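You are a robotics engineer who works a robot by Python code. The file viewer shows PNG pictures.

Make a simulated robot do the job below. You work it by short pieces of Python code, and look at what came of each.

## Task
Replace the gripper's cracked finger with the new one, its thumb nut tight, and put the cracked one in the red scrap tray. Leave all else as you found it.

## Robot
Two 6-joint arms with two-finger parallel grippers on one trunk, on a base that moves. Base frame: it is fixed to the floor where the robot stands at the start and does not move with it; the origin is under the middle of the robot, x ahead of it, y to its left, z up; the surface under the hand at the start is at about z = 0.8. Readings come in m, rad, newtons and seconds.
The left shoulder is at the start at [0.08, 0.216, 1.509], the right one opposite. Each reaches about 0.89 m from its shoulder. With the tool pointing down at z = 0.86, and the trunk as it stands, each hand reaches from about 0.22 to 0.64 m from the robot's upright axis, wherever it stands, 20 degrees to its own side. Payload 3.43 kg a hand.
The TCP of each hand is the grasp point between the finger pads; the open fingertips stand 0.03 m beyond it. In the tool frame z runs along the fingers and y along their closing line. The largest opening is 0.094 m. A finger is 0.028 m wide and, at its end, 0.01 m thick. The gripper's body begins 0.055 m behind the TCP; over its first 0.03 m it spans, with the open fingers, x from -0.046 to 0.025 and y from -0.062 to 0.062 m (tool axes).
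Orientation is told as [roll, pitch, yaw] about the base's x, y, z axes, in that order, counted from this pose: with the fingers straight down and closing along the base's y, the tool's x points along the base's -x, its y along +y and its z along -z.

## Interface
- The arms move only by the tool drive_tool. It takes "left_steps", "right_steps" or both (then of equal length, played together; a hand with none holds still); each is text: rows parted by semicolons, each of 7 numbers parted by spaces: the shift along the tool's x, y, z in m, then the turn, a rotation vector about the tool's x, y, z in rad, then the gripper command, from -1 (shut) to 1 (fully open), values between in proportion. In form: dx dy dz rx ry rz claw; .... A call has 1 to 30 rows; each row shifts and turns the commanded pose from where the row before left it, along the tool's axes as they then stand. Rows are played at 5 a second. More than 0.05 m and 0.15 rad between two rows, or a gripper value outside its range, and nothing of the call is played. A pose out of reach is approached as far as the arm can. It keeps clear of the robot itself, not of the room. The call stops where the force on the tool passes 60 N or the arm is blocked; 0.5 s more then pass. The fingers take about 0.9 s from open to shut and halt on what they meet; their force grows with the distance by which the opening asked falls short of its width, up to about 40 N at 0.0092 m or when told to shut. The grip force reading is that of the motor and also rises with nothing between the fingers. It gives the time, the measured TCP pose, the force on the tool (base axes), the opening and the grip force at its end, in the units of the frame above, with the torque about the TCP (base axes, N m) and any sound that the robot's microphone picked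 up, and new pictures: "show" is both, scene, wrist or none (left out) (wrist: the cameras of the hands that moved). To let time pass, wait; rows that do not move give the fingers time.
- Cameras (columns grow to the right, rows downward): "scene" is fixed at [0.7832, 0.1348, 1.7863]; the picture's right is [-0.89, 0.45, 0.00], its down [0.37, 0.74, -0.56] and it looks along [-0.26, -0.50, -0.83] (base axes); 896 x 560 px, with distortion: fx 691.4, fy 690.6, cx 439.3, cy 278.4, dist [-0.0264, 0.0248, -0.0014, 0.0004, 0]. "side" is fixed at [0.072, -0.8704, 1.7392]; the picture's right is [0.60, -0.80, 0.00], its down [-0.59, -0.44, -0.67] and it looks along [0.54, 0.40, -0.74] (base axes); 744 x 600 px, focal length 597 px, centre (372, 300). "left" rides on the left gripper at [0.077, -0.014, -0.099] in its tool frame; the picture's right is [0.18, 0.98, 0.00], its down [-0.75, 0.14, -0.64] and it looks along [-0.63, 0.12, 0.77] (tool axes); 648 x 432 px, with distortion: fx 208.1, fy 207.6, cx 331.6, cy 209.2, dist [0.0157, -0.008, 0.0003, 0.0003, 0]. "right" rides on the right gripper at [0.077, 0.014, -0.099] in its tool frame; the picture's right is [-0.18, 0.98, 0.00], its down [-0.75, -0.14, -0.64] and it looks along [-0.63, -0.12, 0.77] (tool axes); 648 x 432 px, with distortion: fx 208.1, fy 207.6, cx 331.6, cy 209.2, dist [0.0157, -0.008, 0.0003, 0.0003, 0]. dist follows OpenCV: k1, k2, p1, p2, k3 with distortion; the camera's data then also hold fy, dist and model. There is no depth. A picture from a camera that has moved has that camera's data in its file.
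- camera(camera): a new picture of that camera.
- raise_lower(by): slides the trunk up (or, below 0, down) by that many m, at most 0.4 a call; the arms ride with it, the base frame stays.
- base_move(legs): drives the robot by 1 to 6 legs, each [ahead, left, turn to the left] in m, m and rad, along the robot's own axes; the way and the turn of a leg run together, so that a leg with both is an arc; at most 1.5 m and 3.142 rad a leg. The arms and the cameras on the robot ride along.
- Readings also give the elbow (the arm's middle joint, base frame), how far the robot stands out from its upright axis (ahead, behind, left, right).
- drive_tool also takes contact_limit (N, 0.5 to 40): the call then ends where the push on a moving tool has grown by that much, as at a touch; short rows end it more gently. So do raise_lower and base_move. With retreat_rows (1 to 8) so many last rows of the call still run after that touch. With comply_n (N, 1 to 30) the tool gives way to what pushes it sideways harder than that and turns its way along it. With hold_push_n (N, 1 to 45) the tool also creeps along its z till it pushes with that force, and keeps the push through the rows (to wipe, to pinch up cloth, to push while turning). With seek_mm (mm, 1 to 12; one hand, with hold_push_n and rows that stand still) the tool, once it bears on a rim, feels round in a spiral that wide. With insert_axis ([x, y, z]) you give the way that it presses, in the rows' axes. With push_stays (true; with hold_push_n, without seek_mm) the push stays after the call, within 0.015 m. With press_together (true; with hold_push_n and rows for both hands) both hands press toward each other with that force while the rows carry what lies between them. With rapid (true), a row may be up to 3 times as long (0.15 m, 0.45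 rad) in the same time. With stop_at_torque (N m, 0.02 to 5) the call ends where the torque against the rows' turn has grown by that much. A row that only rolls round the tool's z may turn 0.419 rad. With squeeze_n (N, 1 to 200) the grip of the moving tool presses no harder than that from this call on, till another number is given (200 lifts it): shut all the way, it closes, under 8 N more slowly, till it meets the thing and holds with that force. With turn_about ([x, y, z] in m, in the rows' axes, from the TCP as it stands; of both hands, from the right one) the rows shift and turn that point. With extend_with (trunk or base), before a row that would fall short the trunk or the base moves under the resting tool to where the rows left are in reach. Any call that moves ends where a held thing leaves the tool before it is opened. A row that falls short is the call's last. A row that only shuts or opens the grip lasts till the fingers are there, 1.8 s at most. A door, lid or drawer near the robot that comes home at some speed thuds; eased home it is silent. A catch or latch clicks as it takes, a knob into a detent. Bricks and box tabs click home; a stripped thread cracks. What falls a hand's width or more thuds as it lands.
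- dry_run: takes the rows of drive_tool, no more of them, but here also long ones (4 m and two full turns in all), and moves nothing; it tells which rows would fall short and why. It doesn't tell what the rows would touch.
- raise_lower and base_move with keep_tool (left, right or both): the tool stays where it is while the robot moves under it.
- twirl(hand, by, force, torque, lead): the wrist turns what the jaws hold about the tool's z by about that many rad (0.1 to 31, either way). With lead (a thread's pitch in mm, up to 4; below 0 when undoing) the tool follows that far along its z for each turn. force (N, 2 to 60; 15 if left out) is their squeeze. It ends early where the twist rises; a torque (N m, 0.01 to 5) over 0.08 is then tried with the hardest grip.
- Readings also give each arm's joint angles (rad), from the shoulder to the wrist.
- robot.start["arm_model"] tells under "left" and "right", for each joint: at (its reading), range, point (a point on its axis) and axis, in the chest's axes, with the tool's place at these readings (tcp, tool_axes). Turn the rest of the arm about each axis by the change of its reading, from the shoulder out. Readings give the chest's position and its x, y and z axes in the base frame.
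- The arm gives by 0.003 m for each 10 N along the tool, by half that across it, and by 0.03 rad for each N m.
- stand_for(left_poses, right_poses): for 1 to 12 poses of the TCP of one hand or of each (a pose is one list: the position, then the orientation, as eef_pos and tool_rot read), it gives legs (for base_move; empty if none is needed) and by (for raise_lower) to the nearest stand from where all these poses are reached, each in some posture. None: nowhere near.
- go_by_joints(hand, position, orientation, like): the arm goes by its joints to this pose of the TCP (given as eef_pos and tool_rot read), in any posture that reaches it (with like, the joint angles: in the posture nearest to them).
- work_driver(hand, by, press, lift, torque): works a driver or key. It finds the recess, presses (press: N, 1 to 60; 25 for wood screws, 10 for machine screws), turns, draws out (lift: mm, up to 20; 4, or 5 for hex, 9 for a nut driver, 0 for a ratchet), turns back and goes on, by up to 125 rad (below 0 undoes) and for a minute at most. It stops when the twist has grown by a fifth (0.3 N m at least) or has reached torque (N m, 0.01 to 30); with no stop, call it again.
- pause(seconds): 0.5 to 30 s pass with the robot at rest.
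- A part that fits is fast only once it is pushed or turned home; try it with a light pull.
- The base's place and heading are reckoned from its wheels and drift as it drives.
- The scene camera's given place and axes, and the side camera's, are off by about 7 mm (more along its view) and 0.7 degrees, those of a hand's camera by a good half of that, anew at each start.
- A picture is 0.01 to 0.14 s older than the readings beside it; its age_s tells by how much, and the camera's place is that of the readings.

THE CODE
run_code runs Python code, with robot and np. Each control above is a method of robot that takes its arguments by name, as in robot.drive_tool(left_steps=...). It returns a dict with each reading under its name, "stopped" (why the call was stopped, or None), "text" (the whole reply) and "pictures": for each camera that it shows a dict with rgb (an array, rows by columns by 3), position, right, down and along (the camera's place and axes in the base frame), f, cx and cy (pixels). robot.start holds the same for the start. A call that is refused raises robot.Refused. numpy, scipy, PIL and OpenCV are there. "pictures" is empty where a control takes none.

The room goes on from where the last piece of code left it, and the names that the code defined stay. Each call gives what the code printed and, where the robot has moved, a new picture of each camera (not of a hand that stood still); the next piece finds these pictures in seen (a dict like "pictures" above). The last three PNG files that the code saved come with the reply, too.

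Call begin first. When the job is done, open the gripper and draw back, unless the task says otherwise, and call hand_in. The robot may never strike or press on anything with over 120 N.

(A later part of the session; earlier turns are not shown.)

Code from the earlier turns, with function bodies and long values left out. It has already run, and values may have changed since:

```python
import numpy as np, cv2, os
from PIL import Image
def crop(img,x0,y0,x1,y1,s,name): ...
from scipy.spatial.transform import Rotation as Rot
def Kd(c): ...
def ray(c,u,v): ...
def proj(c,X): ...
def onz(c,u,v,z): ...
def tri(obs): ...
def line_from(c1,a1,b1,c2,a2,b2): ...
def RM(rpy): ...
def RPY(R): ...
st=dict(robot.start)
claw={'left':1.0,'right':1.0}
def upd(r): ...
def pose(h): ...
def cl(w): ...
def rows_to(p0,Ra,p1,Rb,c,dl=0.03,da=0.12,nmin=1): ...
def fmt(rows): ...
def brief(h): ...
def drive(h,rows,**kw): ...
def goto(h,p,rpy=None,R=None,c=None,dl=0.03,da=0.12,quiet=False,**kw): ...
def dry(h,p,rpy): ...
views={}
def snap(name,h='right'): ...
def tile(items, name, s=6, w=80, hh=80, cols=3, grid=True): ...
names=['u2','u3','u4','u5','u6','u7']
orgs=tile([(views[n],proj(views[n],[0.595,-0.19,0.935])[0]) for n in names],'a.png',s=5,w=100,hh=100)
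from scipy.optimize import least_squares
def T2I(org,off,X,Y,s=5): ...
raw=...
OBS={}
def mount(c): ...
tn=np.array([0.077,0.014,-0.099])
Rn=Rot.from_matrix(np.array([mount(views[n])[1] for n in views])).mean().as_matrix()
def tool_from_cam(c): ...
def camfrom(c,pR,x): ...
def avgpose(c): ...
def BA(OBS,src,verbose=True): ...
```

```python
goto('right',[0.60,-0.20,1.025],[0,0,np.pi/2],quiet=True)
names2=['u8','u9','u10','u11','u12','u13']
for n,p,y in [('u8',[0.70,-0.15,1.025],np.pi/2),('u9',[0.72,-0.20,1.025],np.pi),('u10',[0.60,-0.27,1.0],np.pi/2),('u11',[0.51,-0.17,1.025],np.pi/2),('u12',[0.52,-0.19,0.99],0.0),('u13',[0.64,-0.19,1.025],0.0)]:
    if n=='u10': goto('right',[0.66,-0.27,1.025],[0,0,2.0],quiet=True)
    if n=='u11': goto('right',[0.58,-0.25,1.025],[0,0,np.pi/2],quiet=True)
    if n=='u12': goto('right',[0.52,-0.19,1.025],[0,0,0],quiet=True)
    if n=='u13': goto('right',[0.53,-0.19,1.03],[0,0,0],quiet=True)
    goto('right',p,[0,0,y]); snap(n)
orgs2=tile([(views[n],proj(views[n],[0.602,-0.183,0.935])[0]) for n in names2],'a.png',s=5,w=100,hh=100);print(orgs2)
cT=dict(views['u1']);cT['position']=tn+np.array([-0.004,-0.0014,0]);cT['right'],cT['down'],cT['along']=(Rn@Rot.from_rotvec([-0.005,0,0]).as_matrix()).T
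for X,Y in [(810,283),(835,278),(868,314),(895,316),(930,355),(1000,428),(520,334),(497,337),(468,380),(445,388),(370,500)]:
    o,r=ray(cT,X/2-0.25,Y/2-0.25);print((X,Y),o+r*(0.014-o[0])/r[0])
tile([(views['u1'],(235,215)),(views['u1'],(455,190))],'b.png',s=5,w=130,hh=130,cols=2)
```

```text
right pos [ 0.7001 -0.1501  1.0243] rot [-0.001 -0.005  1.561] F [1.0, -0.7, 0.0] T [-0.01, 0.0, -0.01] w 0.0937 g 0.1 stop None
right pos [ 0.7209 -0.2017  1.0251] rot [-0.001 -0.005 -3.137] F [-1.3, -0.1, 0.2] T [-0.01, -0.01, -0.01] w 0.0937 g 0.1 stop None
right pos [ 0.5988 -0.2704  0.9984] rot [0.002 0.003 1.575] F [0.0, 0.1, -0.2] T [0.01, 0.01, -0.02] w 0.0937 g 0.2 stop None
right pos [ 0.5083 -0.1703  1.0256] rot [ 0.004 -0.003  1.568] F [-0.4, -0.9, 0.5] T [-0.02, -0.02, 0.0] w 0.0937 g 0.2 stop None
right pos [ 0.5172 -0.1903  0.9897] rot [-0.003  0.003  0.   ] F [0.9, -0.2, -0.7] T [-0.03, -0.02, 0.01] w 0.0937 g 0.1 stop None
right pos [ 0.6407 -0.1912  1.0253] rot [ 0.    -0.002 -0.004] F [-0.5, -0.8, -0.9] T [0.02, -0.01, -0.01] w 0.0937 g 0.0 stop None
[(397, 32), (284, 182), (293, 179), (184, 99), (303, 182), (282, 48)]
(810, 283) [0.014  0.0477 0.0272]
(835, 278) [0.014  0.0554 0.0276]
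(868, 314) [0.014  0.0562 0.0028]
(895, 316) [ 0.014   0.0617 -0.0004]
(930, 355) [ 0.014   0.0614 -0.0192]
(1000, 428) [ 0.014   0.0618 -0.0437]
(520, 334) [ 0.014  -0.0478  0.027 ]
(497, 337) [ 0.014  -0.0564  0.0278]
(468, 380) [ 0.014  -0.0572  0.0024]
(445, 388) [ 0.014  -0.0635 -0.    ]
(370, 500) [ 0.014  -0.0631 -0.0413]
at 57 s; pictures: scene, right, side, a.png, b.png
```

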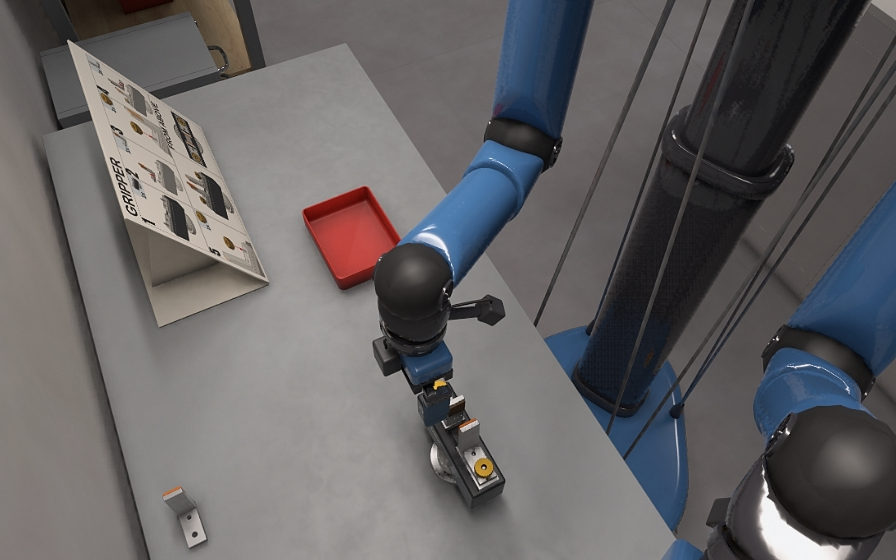

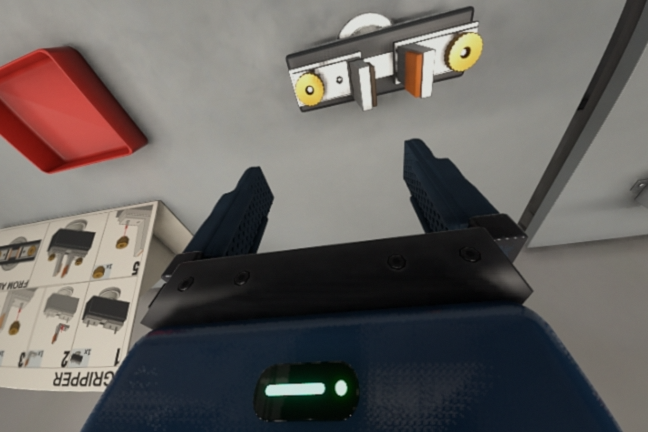

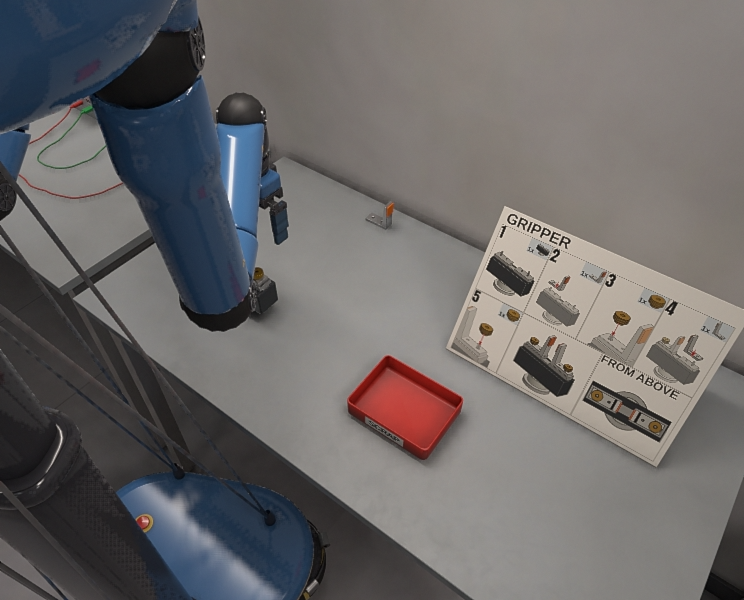

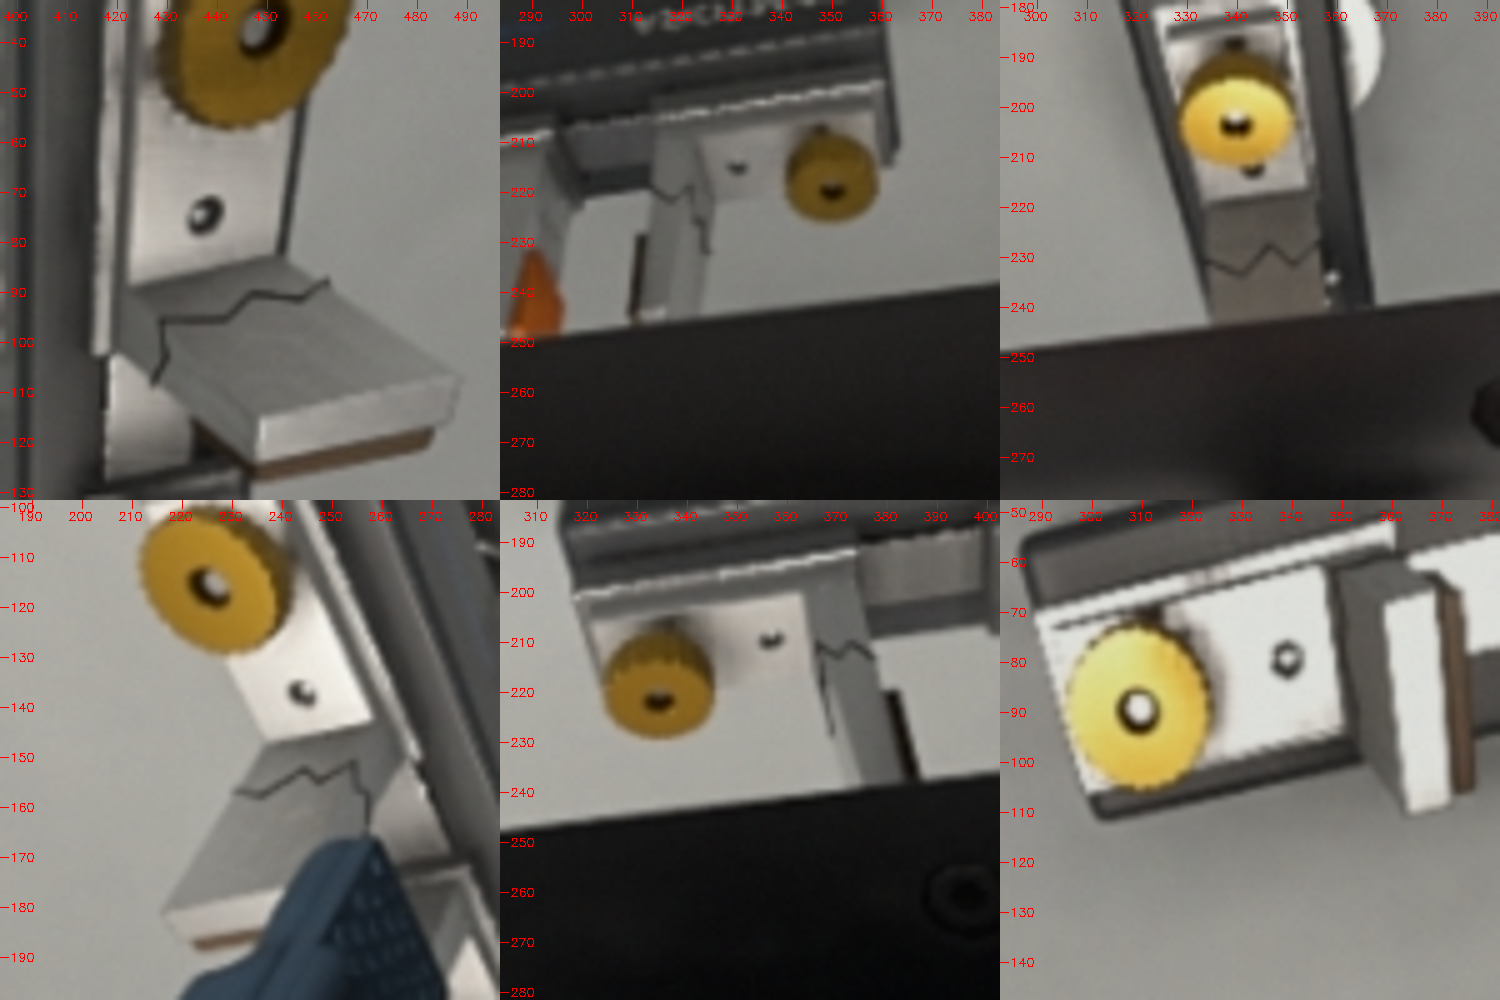

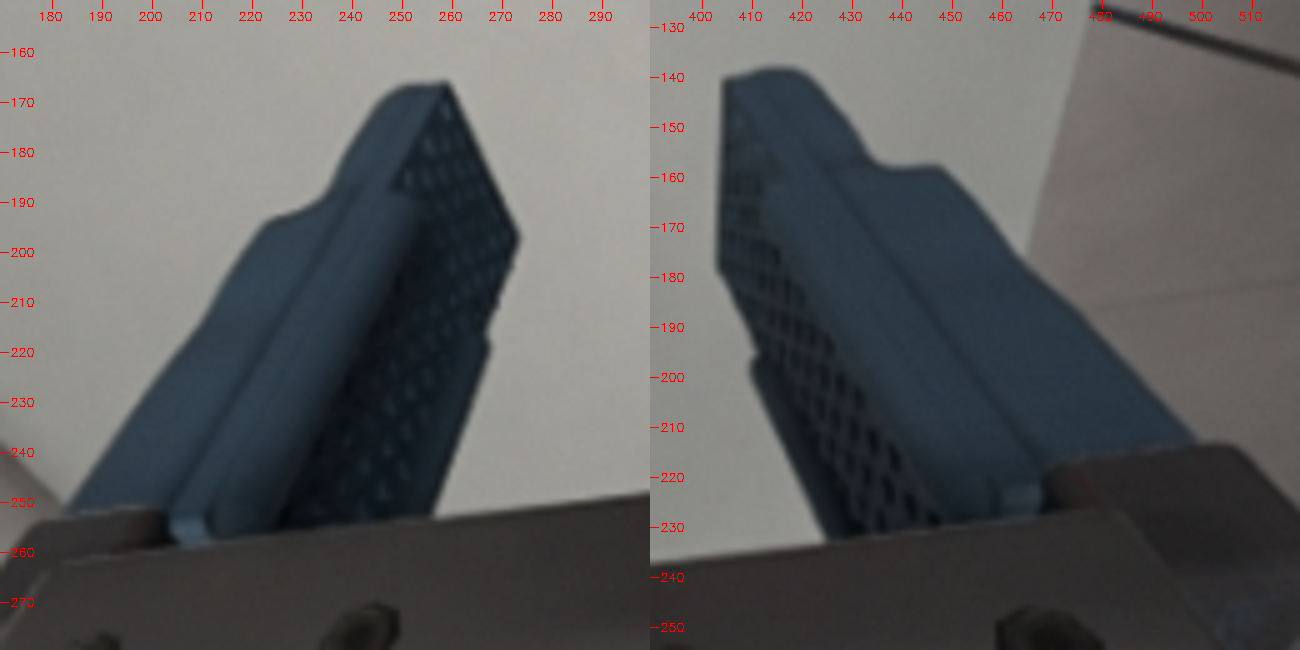

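```python
raw2={'u8':dict(nut=(260,30),sm=(205,216),A=(258,420),B=(460,377),C=(254,461),D=(447,422)),
'u9':dict(nut=(832,190),sm=(738,168)),'u10':dict(nut=(1236,124)),
'u11':dict(nut=(210,587),sm=(302,693),A=(160,914),C=(173,940)),
'u12':dict(nut=(659,700),sm=(771,640)),
'u13':dict(nut=(1138,710),sm=(1287,660),B=(1384,602),D=(1431,589),A=(1408,815),C=(1450,806))}
for i,n in enumerate(names2):
    for k,(X,Y) in raw2[n].items(): OBS[(n,k)]=T2I(orgs2[i],((i%3)*500,(i//3)*500),X,Y)
tipuv={(1,-1):(259,165.7),(-1,-1):(273.5,197.3),(1,1):(404,140),(-1,1):(403,178)}
def BA2(OBS,tips=True):
    keys=sorted({k for n,k in OBS}); vs=sorted({n for n,k in OBS})
    ps={n:avgpose(views[n]) for n in vs}
    X0=np.array([tri([(views[n],*uv) for (n,kk),uv in OBS.items() if kk==k])[0] for k in keys])
    nk=len(keys)
    def f(x):
        X=x[8:8+3*nk].reshape(-1,3); dp=x[8+3*nk:].reshape(-1,6)
        cs={n:camfrom(views[n],(ps[n][0]+dp[i,:3],Rot.from_rotvec(dp[i,3:]).as_matrix()@ps[n][1]),x) for i,n in enumerate(vs)}
        r=[(proj(cs[n],X[keys.index(k)])[0]-uv)/0.4 for (n,k),uv in OBS.items()]
        ct=camfrom(views['u1'],(np.zeros(3),np.eye(3)),x)
        rt=[(proj(ct,[a*(0.014+x[6]),b*0.04685,0.03+x[7]])[0]-uv)/(0.6 if tips else 100) for (a,b),uv in tipuv.items()]
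        return np.concatenate(r+rt+[x[:3]/0.003,x[3:6]/0.005,[x[6]/0.002,x[7]/0.001],(dp[:,:3]/0.0005).ravel(),(dp[:,3:]/0.001).ravel()])
    s=least_squares(f,np.r_[np.zeros(8),X0.ravel(),np.zeros(6*len(vs))],x_scale=1e-3)
    pts=dict(zip(keys,s.x[8:8+3*nk].reshape(-1,3)))
    cov=np.linalg.inv(s.jac.T@s.jac);sd=np.sqrt(np.diag(cov))
    print('rms',0.4*np.sqrt(np.mean(s.fun[:2*len(OBS)]**2)),'tips',s.fun[2*len(OBS):2*len(OBS)+8],'mount',s.x[:8],sd[:8])
    for i,(k,v) in enumerate(pts.items()): print('  ',k,v,sd[8+3*i:11+3*i])
    return s.x[:6],pts
BA2(OBS,False); MX,PT=BA2(OBS,True)
```

```text
rms 0.31268150220850555 tips [ 0.0218 -0.0281  0.0226 -0.0196 -0.0228 -0.0179 -0.0248 -0.0185] mount [-0.0054 -0.0006 -0.     -0.004  -0.0033 -0.0024 -0.     -0.    ] [0.0005 0.0005 0.003  0.0023 0.0023 0.0022 0.002  0.001 ]
   A [ 0.6139 -0.1635  0.9687] [0.0002 0.0002 0.0031]
   B [ 0.5888 -0.164   0.9684] [0.0002 0.0002 0.0031]
   C [ 0.6139 -0.1578  0.9688] [0.0002 0.0002 0.0031]
   D [ 0.5888 -0.1584  0.9686] [0.0002 0.0002 0.0031]
   nut [ 0.6021 -0.2033  0.9223] [0.0002 0.0002 0.0031]
   sm [ 0.6016 -0.1775  0.9078] [0.0002 0.0002 0.0031]
rms 0.3143540869923307 tips [ 0.9211 -0.1446  1.2846  0.7022 -0.6814  0.8668 -1.3643  0.341 ] mount [-0.0061 -0.0007  0.0036 -0.0025 -0.0034 -0.0025 -0.0004 -0.0004] [0.0004 0.0004 0.001  0.0022 0.0022 0.0019 0.0002 0.0009]
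   A [ 0.6139 -0.1635  0.9655] [0.0002 0.0002 0.0011]
   B [ 0.5889 -0.164   0.9652] [0.0002 0.0002 0.0011]
   C [ 0.6139 -0.1578  0.9655] [0.0002 0.0002 0.0011]
   D [ 0.5889 -0.1584  0.9654] [0.0002 0.0002 0.0011]
   nut [ 0.6021 -0.2032  0.9191] [0.0002 0.0002 0.0011]
   sm [ 0.6016 -0.1774  0.9046] [0.0002 0.0002 0.0012]
at 57 s; pictures: none, as the robot has not moved
```

```python
def cam(c): return camfrom(c,avgpose(c),MX)
goto('right',[0.70,-0.24,1.06],[0,-0.2,0.0])
r=dry('right',[0.83,-0.27,1.2],[0,-0.65,0])
goto('right',[0.83,-0.27,1.2],[0,-0.65,0])
print(st['right_elbow'])
r=upd(robot.raise_lower(by=-0.2)); print(r['text'])
snap('n1')
dry('right',[0.96,-0.26,0.87],[0,0,0]);dry('right',[0.96,-0.26,0.87],[0,0,-1.57])
```

```text
right pos [ 0.7034 -0.2392  1.0617] rot [-0.002 -0.2    0.003] F [0.0, 0.8, 0.1] T [0.01, 0.0, 0.02] w 0.0937 g 0.1 stop None
every row is in reach
right pos [ 0.8282 -0.2707  1.1979] rot [-0.004 -0.649  0.004] F [0.0, -0.1, 0.2] T [-0.01, -0.01, -0.02] w 0.0937 g 0.2 stop None
[0.4713, -0.3588, 1.1611]
time: 63.2
left_eef_pos: [0.6491, 0.2056, 1.0524]
left_tool_rot: [0.0, -0.798, 0.456]
left_contact_force: [0.3, -0.5, 0.3]
left_ft_torque: [0.0, 0.01, -0.04]
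left_width: 0.0938
left_grasp_force: 0.1
left_joint angles: [-0.038, 0.304, 0.0, 2.15, -0.024, -1.656, 0.023]
left_elbow: [0.3094, 0.0437, 0.9774]
right_eef_pos: [0.8286, -0.2703, 0.9986]
right_tool_rot: [-0.002, -0.649, 0.003]
right_contact_force: [-0.1, -0.5, -0.8]
right_ft_torque: [-0.02, 0.01, 0.01]
right_width: 0.0937
right_grasp_force: 0.1
right_joint angles: [0.098, 0.206, 0.0, 2.157, -0.22, -1.74, 0.253]
right_elbow: [0.4712, -0.3561, 0.9622]
trunk travel left (down, up): [-0.64, 0.2]
robot x, y, heading: [0.2051, -0.2405, 0.46]
stands out: [0.632, 0.397, 0.365, 0.37]
chest position: [0.1991, -0.2412, 1.3085]
chest axes: [[0.8962, 0.4437, 0.0001], [-0.4437, 0.8962, 0.0], [-0.0001, 0.0, 1.0]]
every row is in reach
every row is in reach
at 63 s; pictures: scene, right, left, side
```

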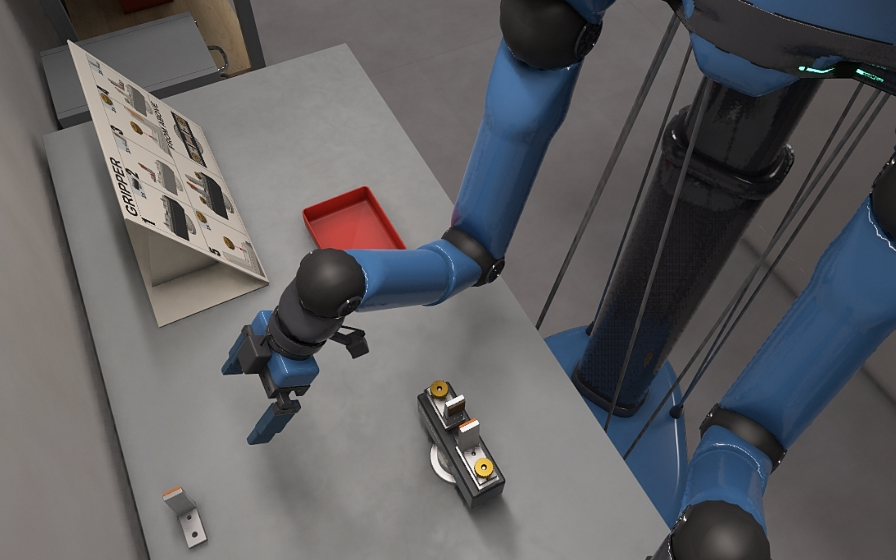

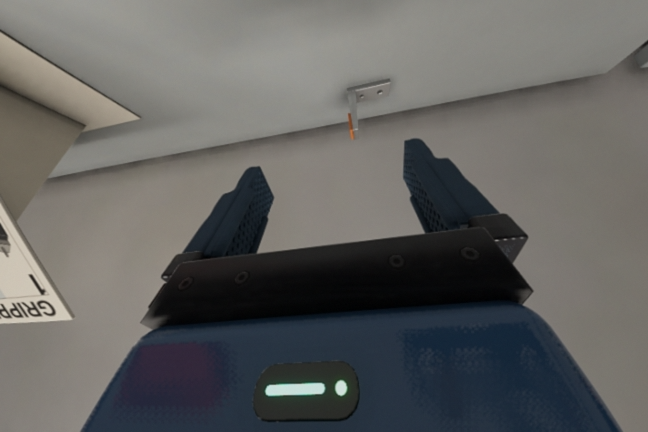

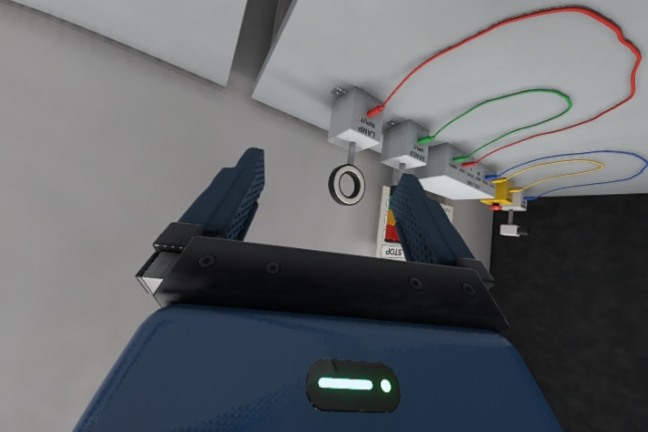

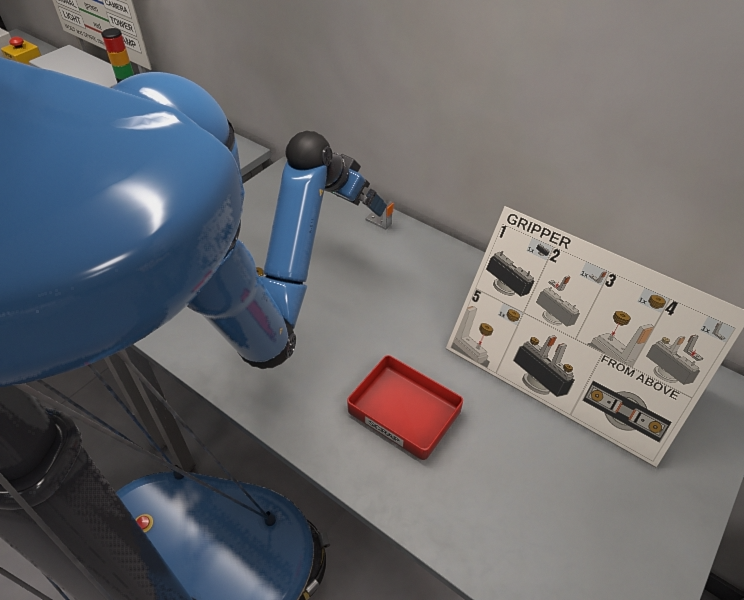

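```python
names3=['n2','n3','n4','n5']
for n,p,y in [('n2',[0.90,-0.25,0.93],0.0),('n3',[0.93,-0.25,0.93],0.6),('n4',[0.93,-0.25,0.93],-0.7),('n5',[0.91,-0.25,0.93],-np.pi/2)]:
    goto('right',p,[0,0,y]); snap(n)
orgs3=tile([(views[n],proj(cam(views[n]),[0.968,-0.235,0.84])[0]) for n in names3],'a.png',s=6,w=100,hh=100,cols=2);print(orgs3)
Image.fromarray(np.hstack([views['n2']['rgb'],views['n4']['rgb']])).save('b.png')
```

```text
right pos [ 0.8977 -0.25    0.9296] rot [-0.003  0.    -0.001] F [-1.2, 0.4, -0.5] T [0.01, 0.01, -0.01] w 0.0937 g 0.1 stop None
right pos [ 0.9315 -0.2499  0.9302] rot [-0.001 -0.001  0.597] F [-0.7, 1.0, -0.1] T [0.01, -0.01, 0.01] w 0.0937 g 0.1 stop None
right pos [ 0.9311 -0.2509  0.9307] rot [ 0.007  0.002 -0.701] F [0.4, -0.1, 0.5] T [0.01, -0.04, 0.02] w 0.0937 g 0.0 stop None
right pos [ 0.9098 -0.2491  0.9287] rot [-0.001 -0.001 -1.566] F [0.5, 1.0, -0.8] T [0.0, -0.02, 0.02] w 0.0937 g 0.1 stop None
[(307, 147), (281, 127), (323, 100), (349, 59)]
at 71 s; pictures: scene, right, side, a.png, b.png
```

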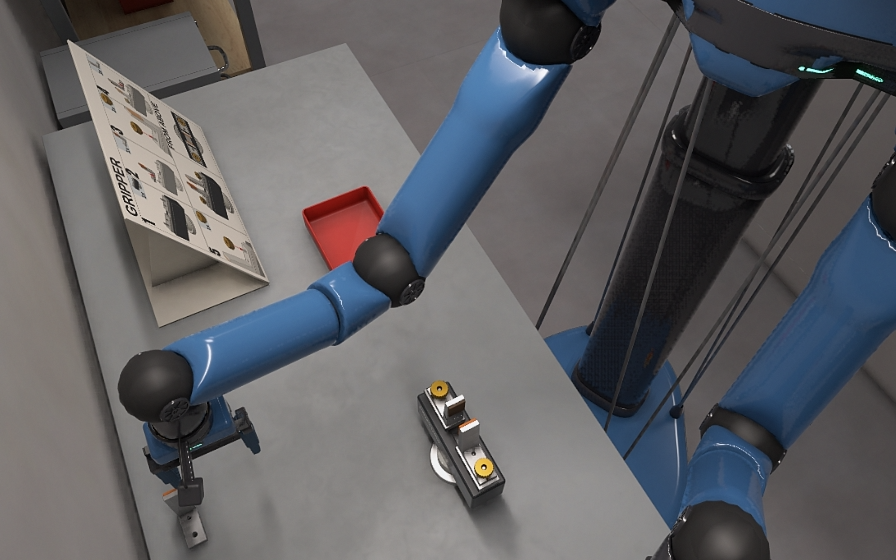

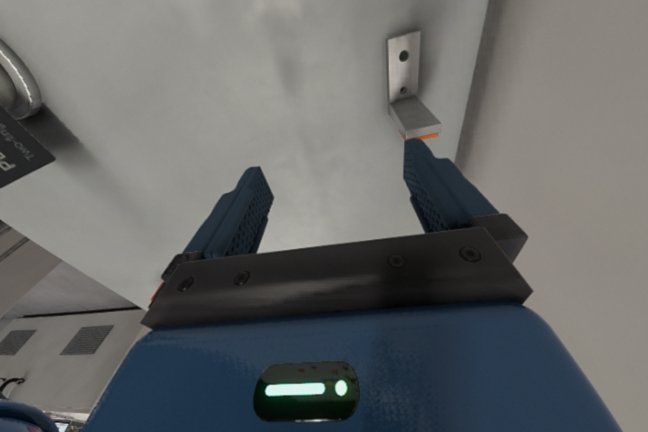

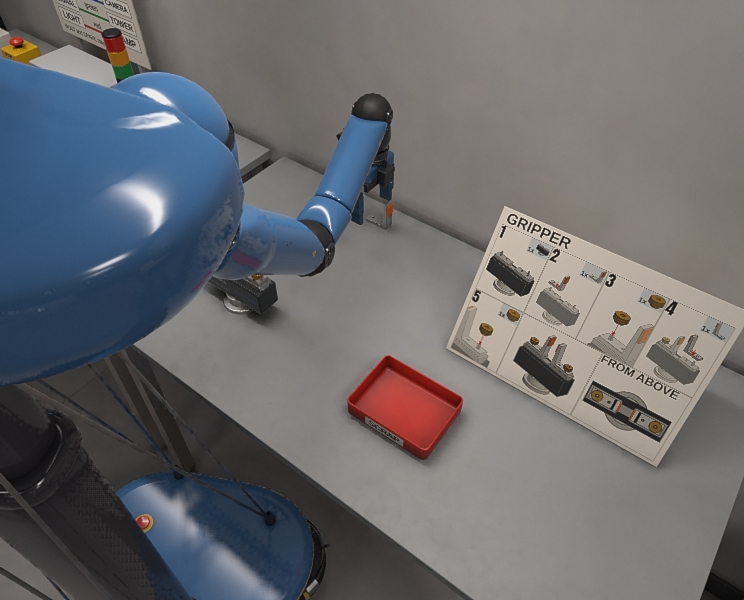

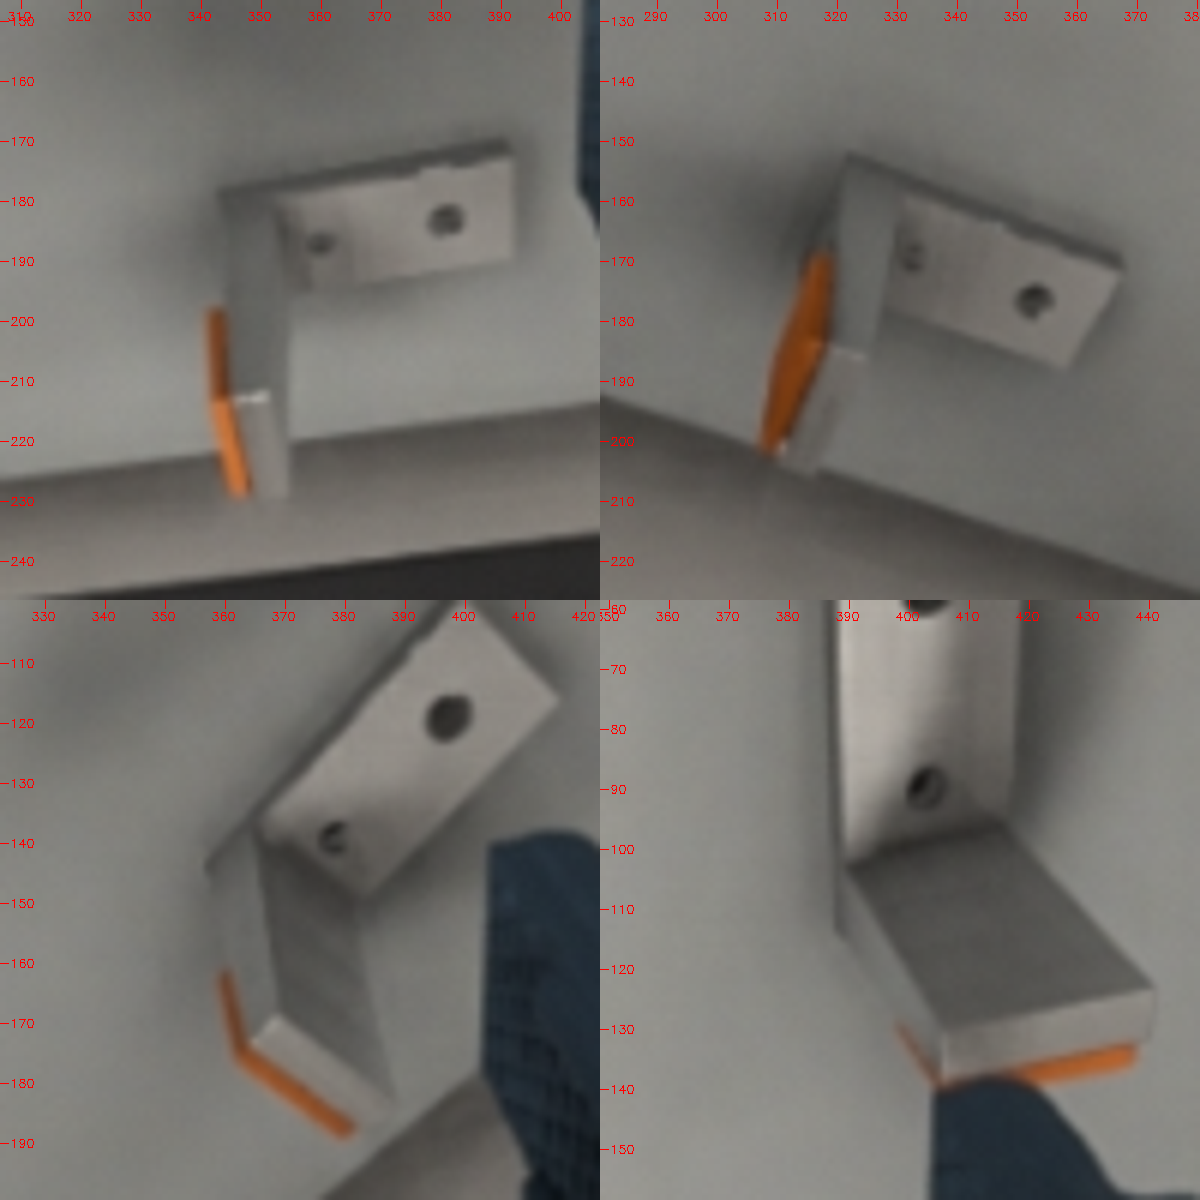

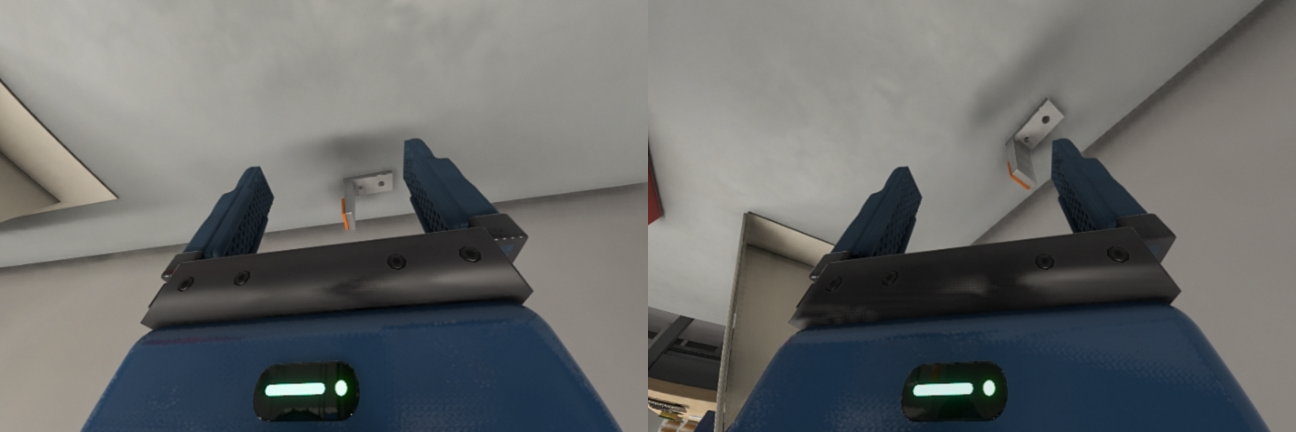

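```python
raw3={'n2':dict(big=(446,221),sm=(322,244),Em=(513,157),Ep=(515,258),mB=(268,397),pB=(290,495),mF=(232,400),pF=(253,497)),
'n3':dict(big=(1034,301),sm=(912,257),Em=(1122,272),Ep=(1068,369),mB=(866,356),mF=(830,345)),
'n4':dict(big=(449,718),sm=(334,838),Ep=(560,702),mB=(276,1015),mF=(252,1045),pB=(396,1098)),
'n5':dict(sm=(926,788),mB=(943,1033),pB=(1156,986),mF=(943,1078),pF=(1150,1036))}
NO={}
for i,n in enumerate(names3):
    for k,(X,Y) in raw3[n].items(): NO.setdefault(k,[]).append((cam(views[n]),*T2I(orgs3[i],((i%2)*600,(i//2)*600),X,Y,6)))
NP={}
for k,o in NO.items(): NP[k],e=tri(o);print(k,NP[k],e)
zt=NP['big'][2]-0.006
print('back edge',onz(cam(views['n2']),0,267,zt),onz(cam(views['n2']),647,183,zt),onz(cam(views['n5']),489,0,zt),onz(cam(views['n5']),455,160,zt))
print('root',[onz(cam(views['n5']),*T2I(orgs3[3],(600,600),X,Y,6),NP['big'][2]) for X,Y in [(847,868),(1003,828)]])
print('hole dia',[np.linalg.norm(onz(cam(views['n4']),*T2I(orgs3[2],(0,600),*a,6),NP['big'][2])-onz(cam(views['n4']),*T2I(orgs3[2],(0,600),*b,6),NP['big'][2])) for a,b in [((425,718),(473,718)),((318,838),(350,838))]])
```

```text
big [ 0.9766 -0.2034  0.8076] [0.0003, 0.0009, 0.001]
sm [ 0.9786 -0.2293  0.8056] [0.0003, 0.001, 0.0006, 0.0006]
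Em [ 0.9626 -0.1905  0.8088] [0.0003, 0.0003]
Ep [ 0.9877 -0.19    0.8092] [0.0005, 0.001, 0.0014]
mB [ 0.9658 -0.2429  0.8664] [0.0001, 0.0012, 0.0004, 0.0009]
pB [ 0.9921 -0.2424  0.8644] [0.0003, 0.0007, 0.0007]
mF [ 0.9663 -0.2488  0.8659] [0.0004, 0.0012, 0.0006, 0.0008]
pF [ 0.9933 -0.2492  0.863 ] [0.0005, 0.0005]
back edge [ 1.039  -0.9209  0.8016] [1.0404 0.1276 0.8016] [ 1.0419 -0.1805  0.8016] [ 1.0424 -0.3147  0.8016]
root [array([ 0.967 , -0.238 ,  0.8076]), array([ 0.9907, -0.2366,  0.8076])]
hole dia [np.float64(0.00801993129824822), np.float64(0.00569042406748079)]
at 71 s; pictures: none, as the robot has not moved
```

```python
for n in names3[:3]:
    i=names3.index(n);off=((i%2)*600,(i//2)*600)
    b=onz(cam(views[n]),*T2I(orgs3[i],off,*raw3[n]['big'],6),0.807);s=onz(cam(views[n]),*T2I(orgs3[i],off,*raw3[n]['sm'],6),0.807)
    print(n,b,s,np.arctan2(*(s-b)[[1,0]])+np.pi/2)
goto('right',[0.92,-0.2465,0.925],[0,0,0.06],c=cl(0.04))
dry('right',[0.979,-0.2465,0.925],[0,0,0.06]);r=dry('right',[0.979,-0.2465,0.8775],[0,0,0.06])
if 'every row' in r['text']:
    goto('right',[0.979,-0.2465,0.915],[0,0,0.06],contact_limit=8)
c=snap('n6');print(st['right_joint angles'])
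tile([(c,(332,170))],'a.png',s=6,w=160,hh=140,cols=1)
```

```text
n2 [ 0.9768 -0.2035  0.807 ] [ 0.9778 -0.2291  0.807 ] 0.04117690279564701
n3 [ 0.976  -0.2029  0.807 ] [ 0.9768 -0.2295  0.807 ] 0.027102008714832593
n4 [ 0.9779 -0.2036  0.807 ] [ 0.9782 -0.2297  0.807 ] 0.011448694540803217
right pos [ 0.9181 -0.2477  0.9248] rot [-0.003  0.002  0.053] F [0.6, 0.6, 0.1] T [-0.01, -0.04, 0.03] w 0.0405 g 0.0 stop None
every row is in reach
every row is in reach
right pos [ 0.9791 -0.2461  0.9141] rot [0.    0.003 0.062] F [0.6, 0.3, 0.3] T [-0.02, 0.0, -0.03] w 0.0405 g 0.2 stop None
[0.216, 0.925, 0.0, 0.759, 0.003, -1.686, 0.182]
at 77 s; pictures: scene, right, side, a.png
```

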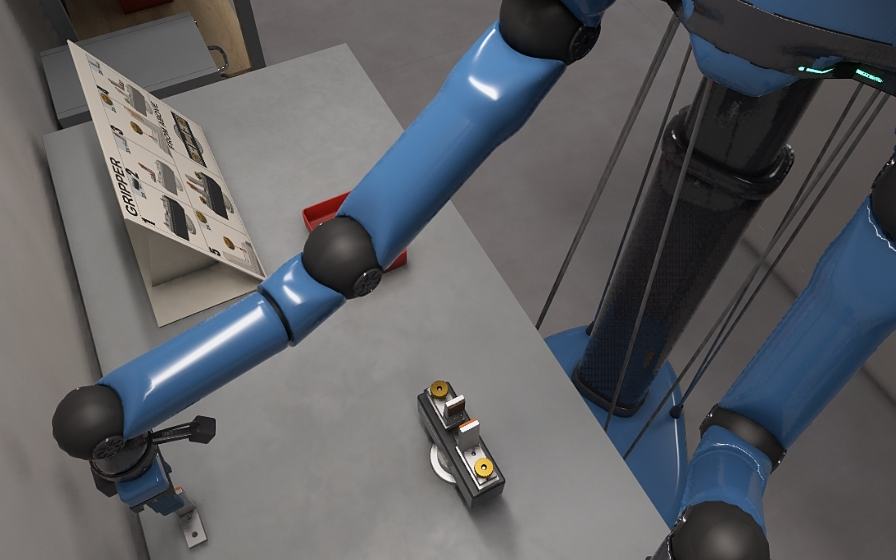

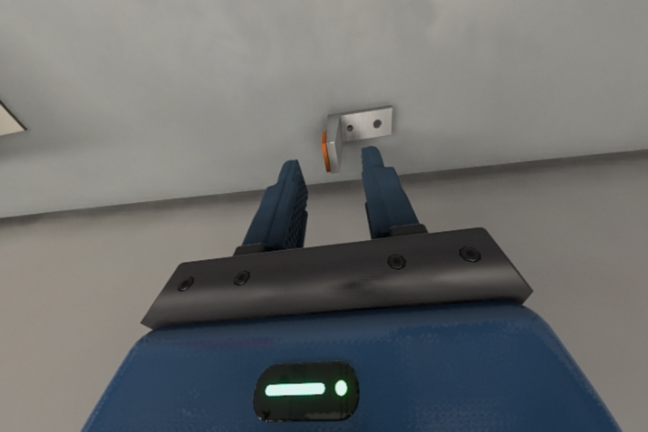

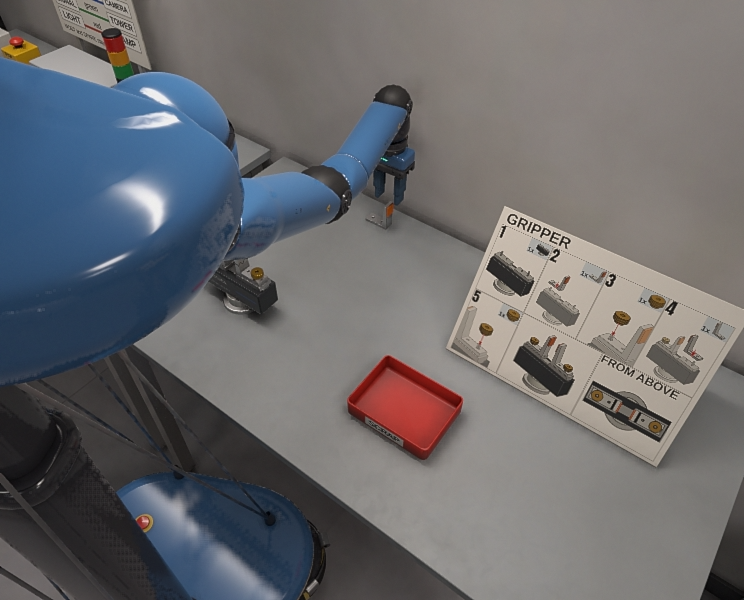

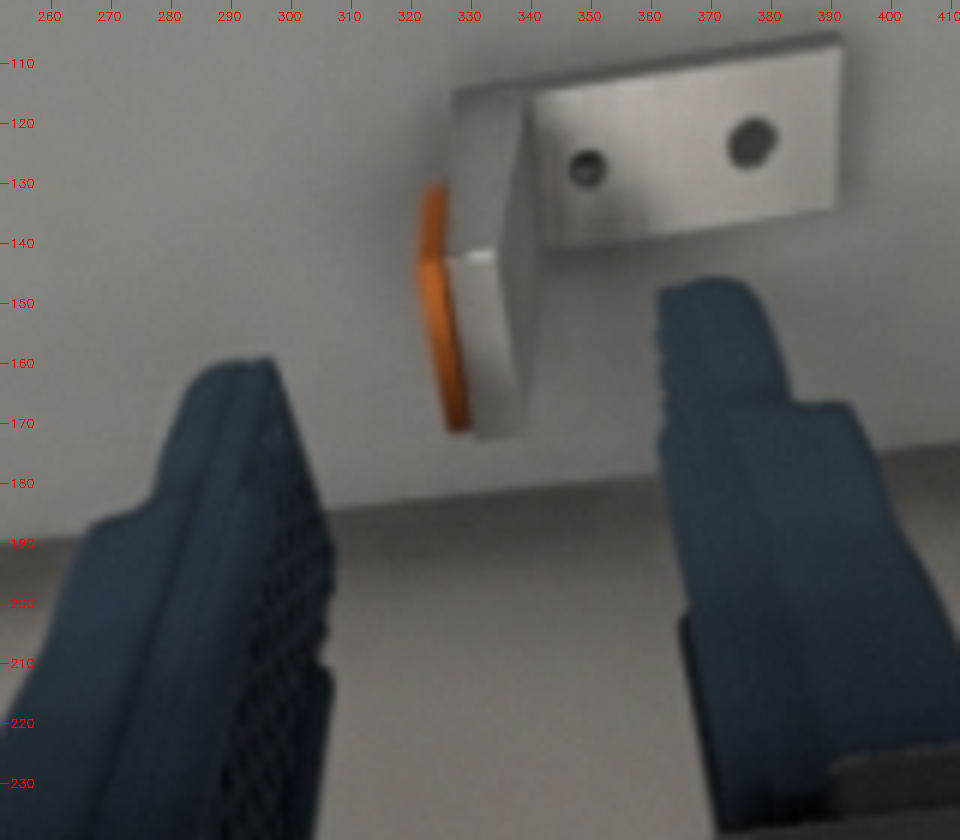

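```python
def grip(h,c,n=1,**kw):
    claw[h]=c; r=drive(h,[[0,0,0,0,0,0,c]]*n,**kw); brief(h); return r
goto('right',[0.9785,-0.2465,0.879],[0,0,0.03],contact_limit=6)
grip('right',-1,3,squeeze_n=20)
c0=snap('n7')
p,R=pose('right'); zgrab=p[2]
goto('right',p+[0,0,0.03],dl=0.01)
c=snap('n8')
tile([(c0,(342,170)),(c,(342,170))],'a.png',s=5,w=130,hh=140,cols=2)
```

```text
right pos [ 0.9787 -0.247   0.8795] rot [-0.004 -0.002  0.035] F [0.2, 0.4, -0.5] T [0.01, 0.0, -0.02] w 0.0405 g 0.0 stop None
right pos [ 0.9799 -0.2469  0.8793] rot [ 0.007 -0.002  0.034] F [-0.5, 0.7, 0.9] T [0.04, 0.01, 0.0] w 0.0112 g 18.1 stop None
right pos [ 0.9807 -0.2457  0.9104] rot [ 0.004 -0.006  0.035] F [0.9, 0.4, -1.2] T [-0.02, -0.02, 0.01] w 0.0111 g 17.9 stop None
at 83 s; pictures: scene, right, side, a.png
```

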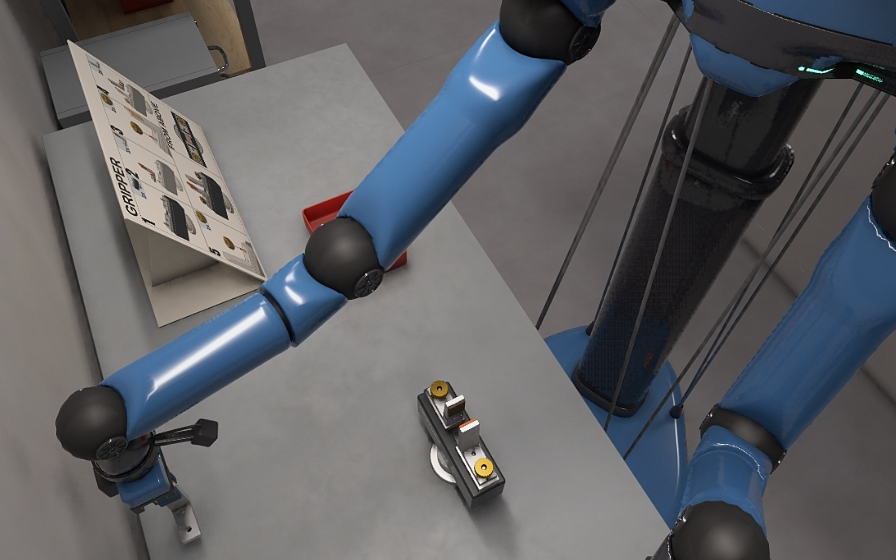

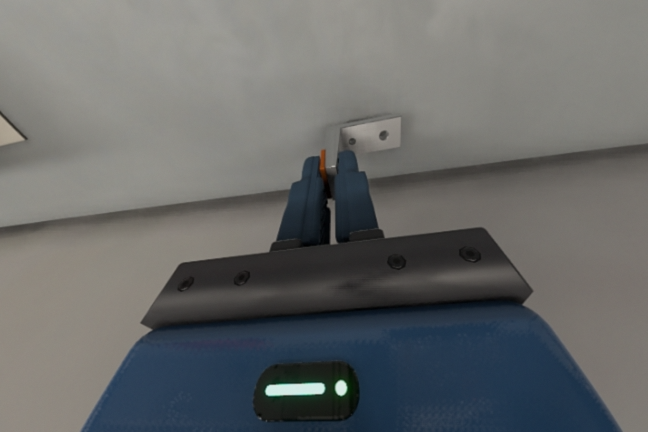

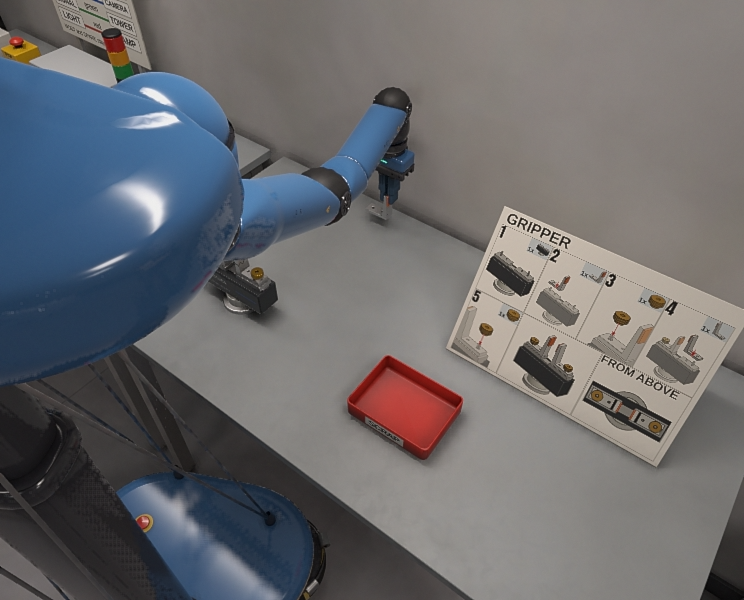

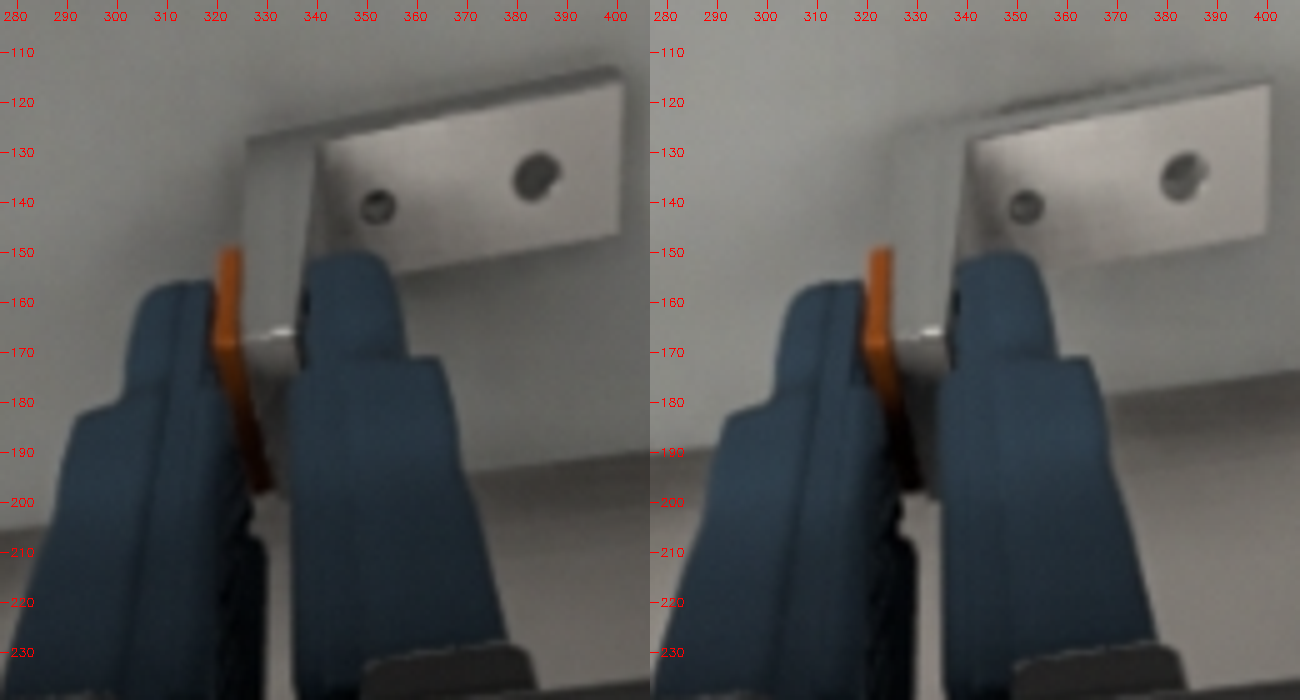

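```python
goto('right',[0.85,-0.28,0.92],[0,0,0.03])
r=upd(robot.raise_lower(by=0.2)); brief('right')
goto('right',[0.74,-0.26,0.99],[0,0,0.03])
goto('right',[0.735,-0.22,0.96],[0,0,1.6])
goto('right',[0.735,-0.20,0.93],[0,0,3.16])
print(st['right_joint angles'])
goto('right',[0.735,-0.20,0.888],[0,0,3.16],dl=0.015)
p,R=pose('right')
r=goto('right',[0.735,-0.20,0.874],[0,0,3.16],dl=0.001,contact_limit=3)
c=snap('n9')
tile([(c,(342,170))],'a.png',s=5,w=130,hh=140,cols=1)
```

```text
right pos [ 0.8786 -0.271   0.9169] rot [-0.003 -0.002  0.026] F [0.0, -0.8, -1.1] T [0.01, 0.0, 0.02] w 0.0111 g 18.0 stop None
right pos [ 0.8794 -0.2725  1.1175] rot [-0.003 -0.002  0.026] F [-0.6, -0.1, -0.9] T [-0.02, -0.03, -0.01] w 0.0111 g 17.6 stop None
right pos [ 0.7382 -0.2587  0.9903] rot [0.008 0.    0.026] F [0.3, 0.7, -0.6] T [0.01, 0.01, 0.0] w 0.0111 g 17.1 stop None
right pos [ 0.7353 -0.2204  0.9603] rot [0.    0.006 1.605] F [-0.7, -0.7, 0.3] T [0.01, 0.01, -0.04] w 0.0111 g 17.6 stop None
right pos [ 0.7365 -0.1995  0.9283] rot [-0.003 -0.001 -3.125] F [0.4, -0.2, -0.2] T [0.0, -0.03, -0.01] w 0.0111 g 17.4 stop None
[-0.035, 0.176, 0.0, 1.44, 0.002, -1.613, -2.665]
right pos [ 0.7335 -0.1997  0.8887] rot [-0.003 -0.001 -3.127] F [-0.2, 1.0, -0.8] T [-0.02, -0.02, -0.02] w 0.0111 g 18.0 stop None
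STOP stopped in row 11 (right hand): the force on the tool changed by as much as was asked; the commanded pose now lies on the row's line, as far along as the tool got
right pos [ 0.7357 -0.1996  0.8812] rot [ 0.004 -0.003 -3.126] F [0.7, -0.4, -0.6] T [0.01, 0.0, 0.01] w 0.0111 g 17.7 stop stopped in row 11 (right hand): the force on the tool changed by as much as was asked; the commanded pose now lies on the row's line, as far along as the tool got
at 99 s; pictures: scene, right, left, side, a.png
```

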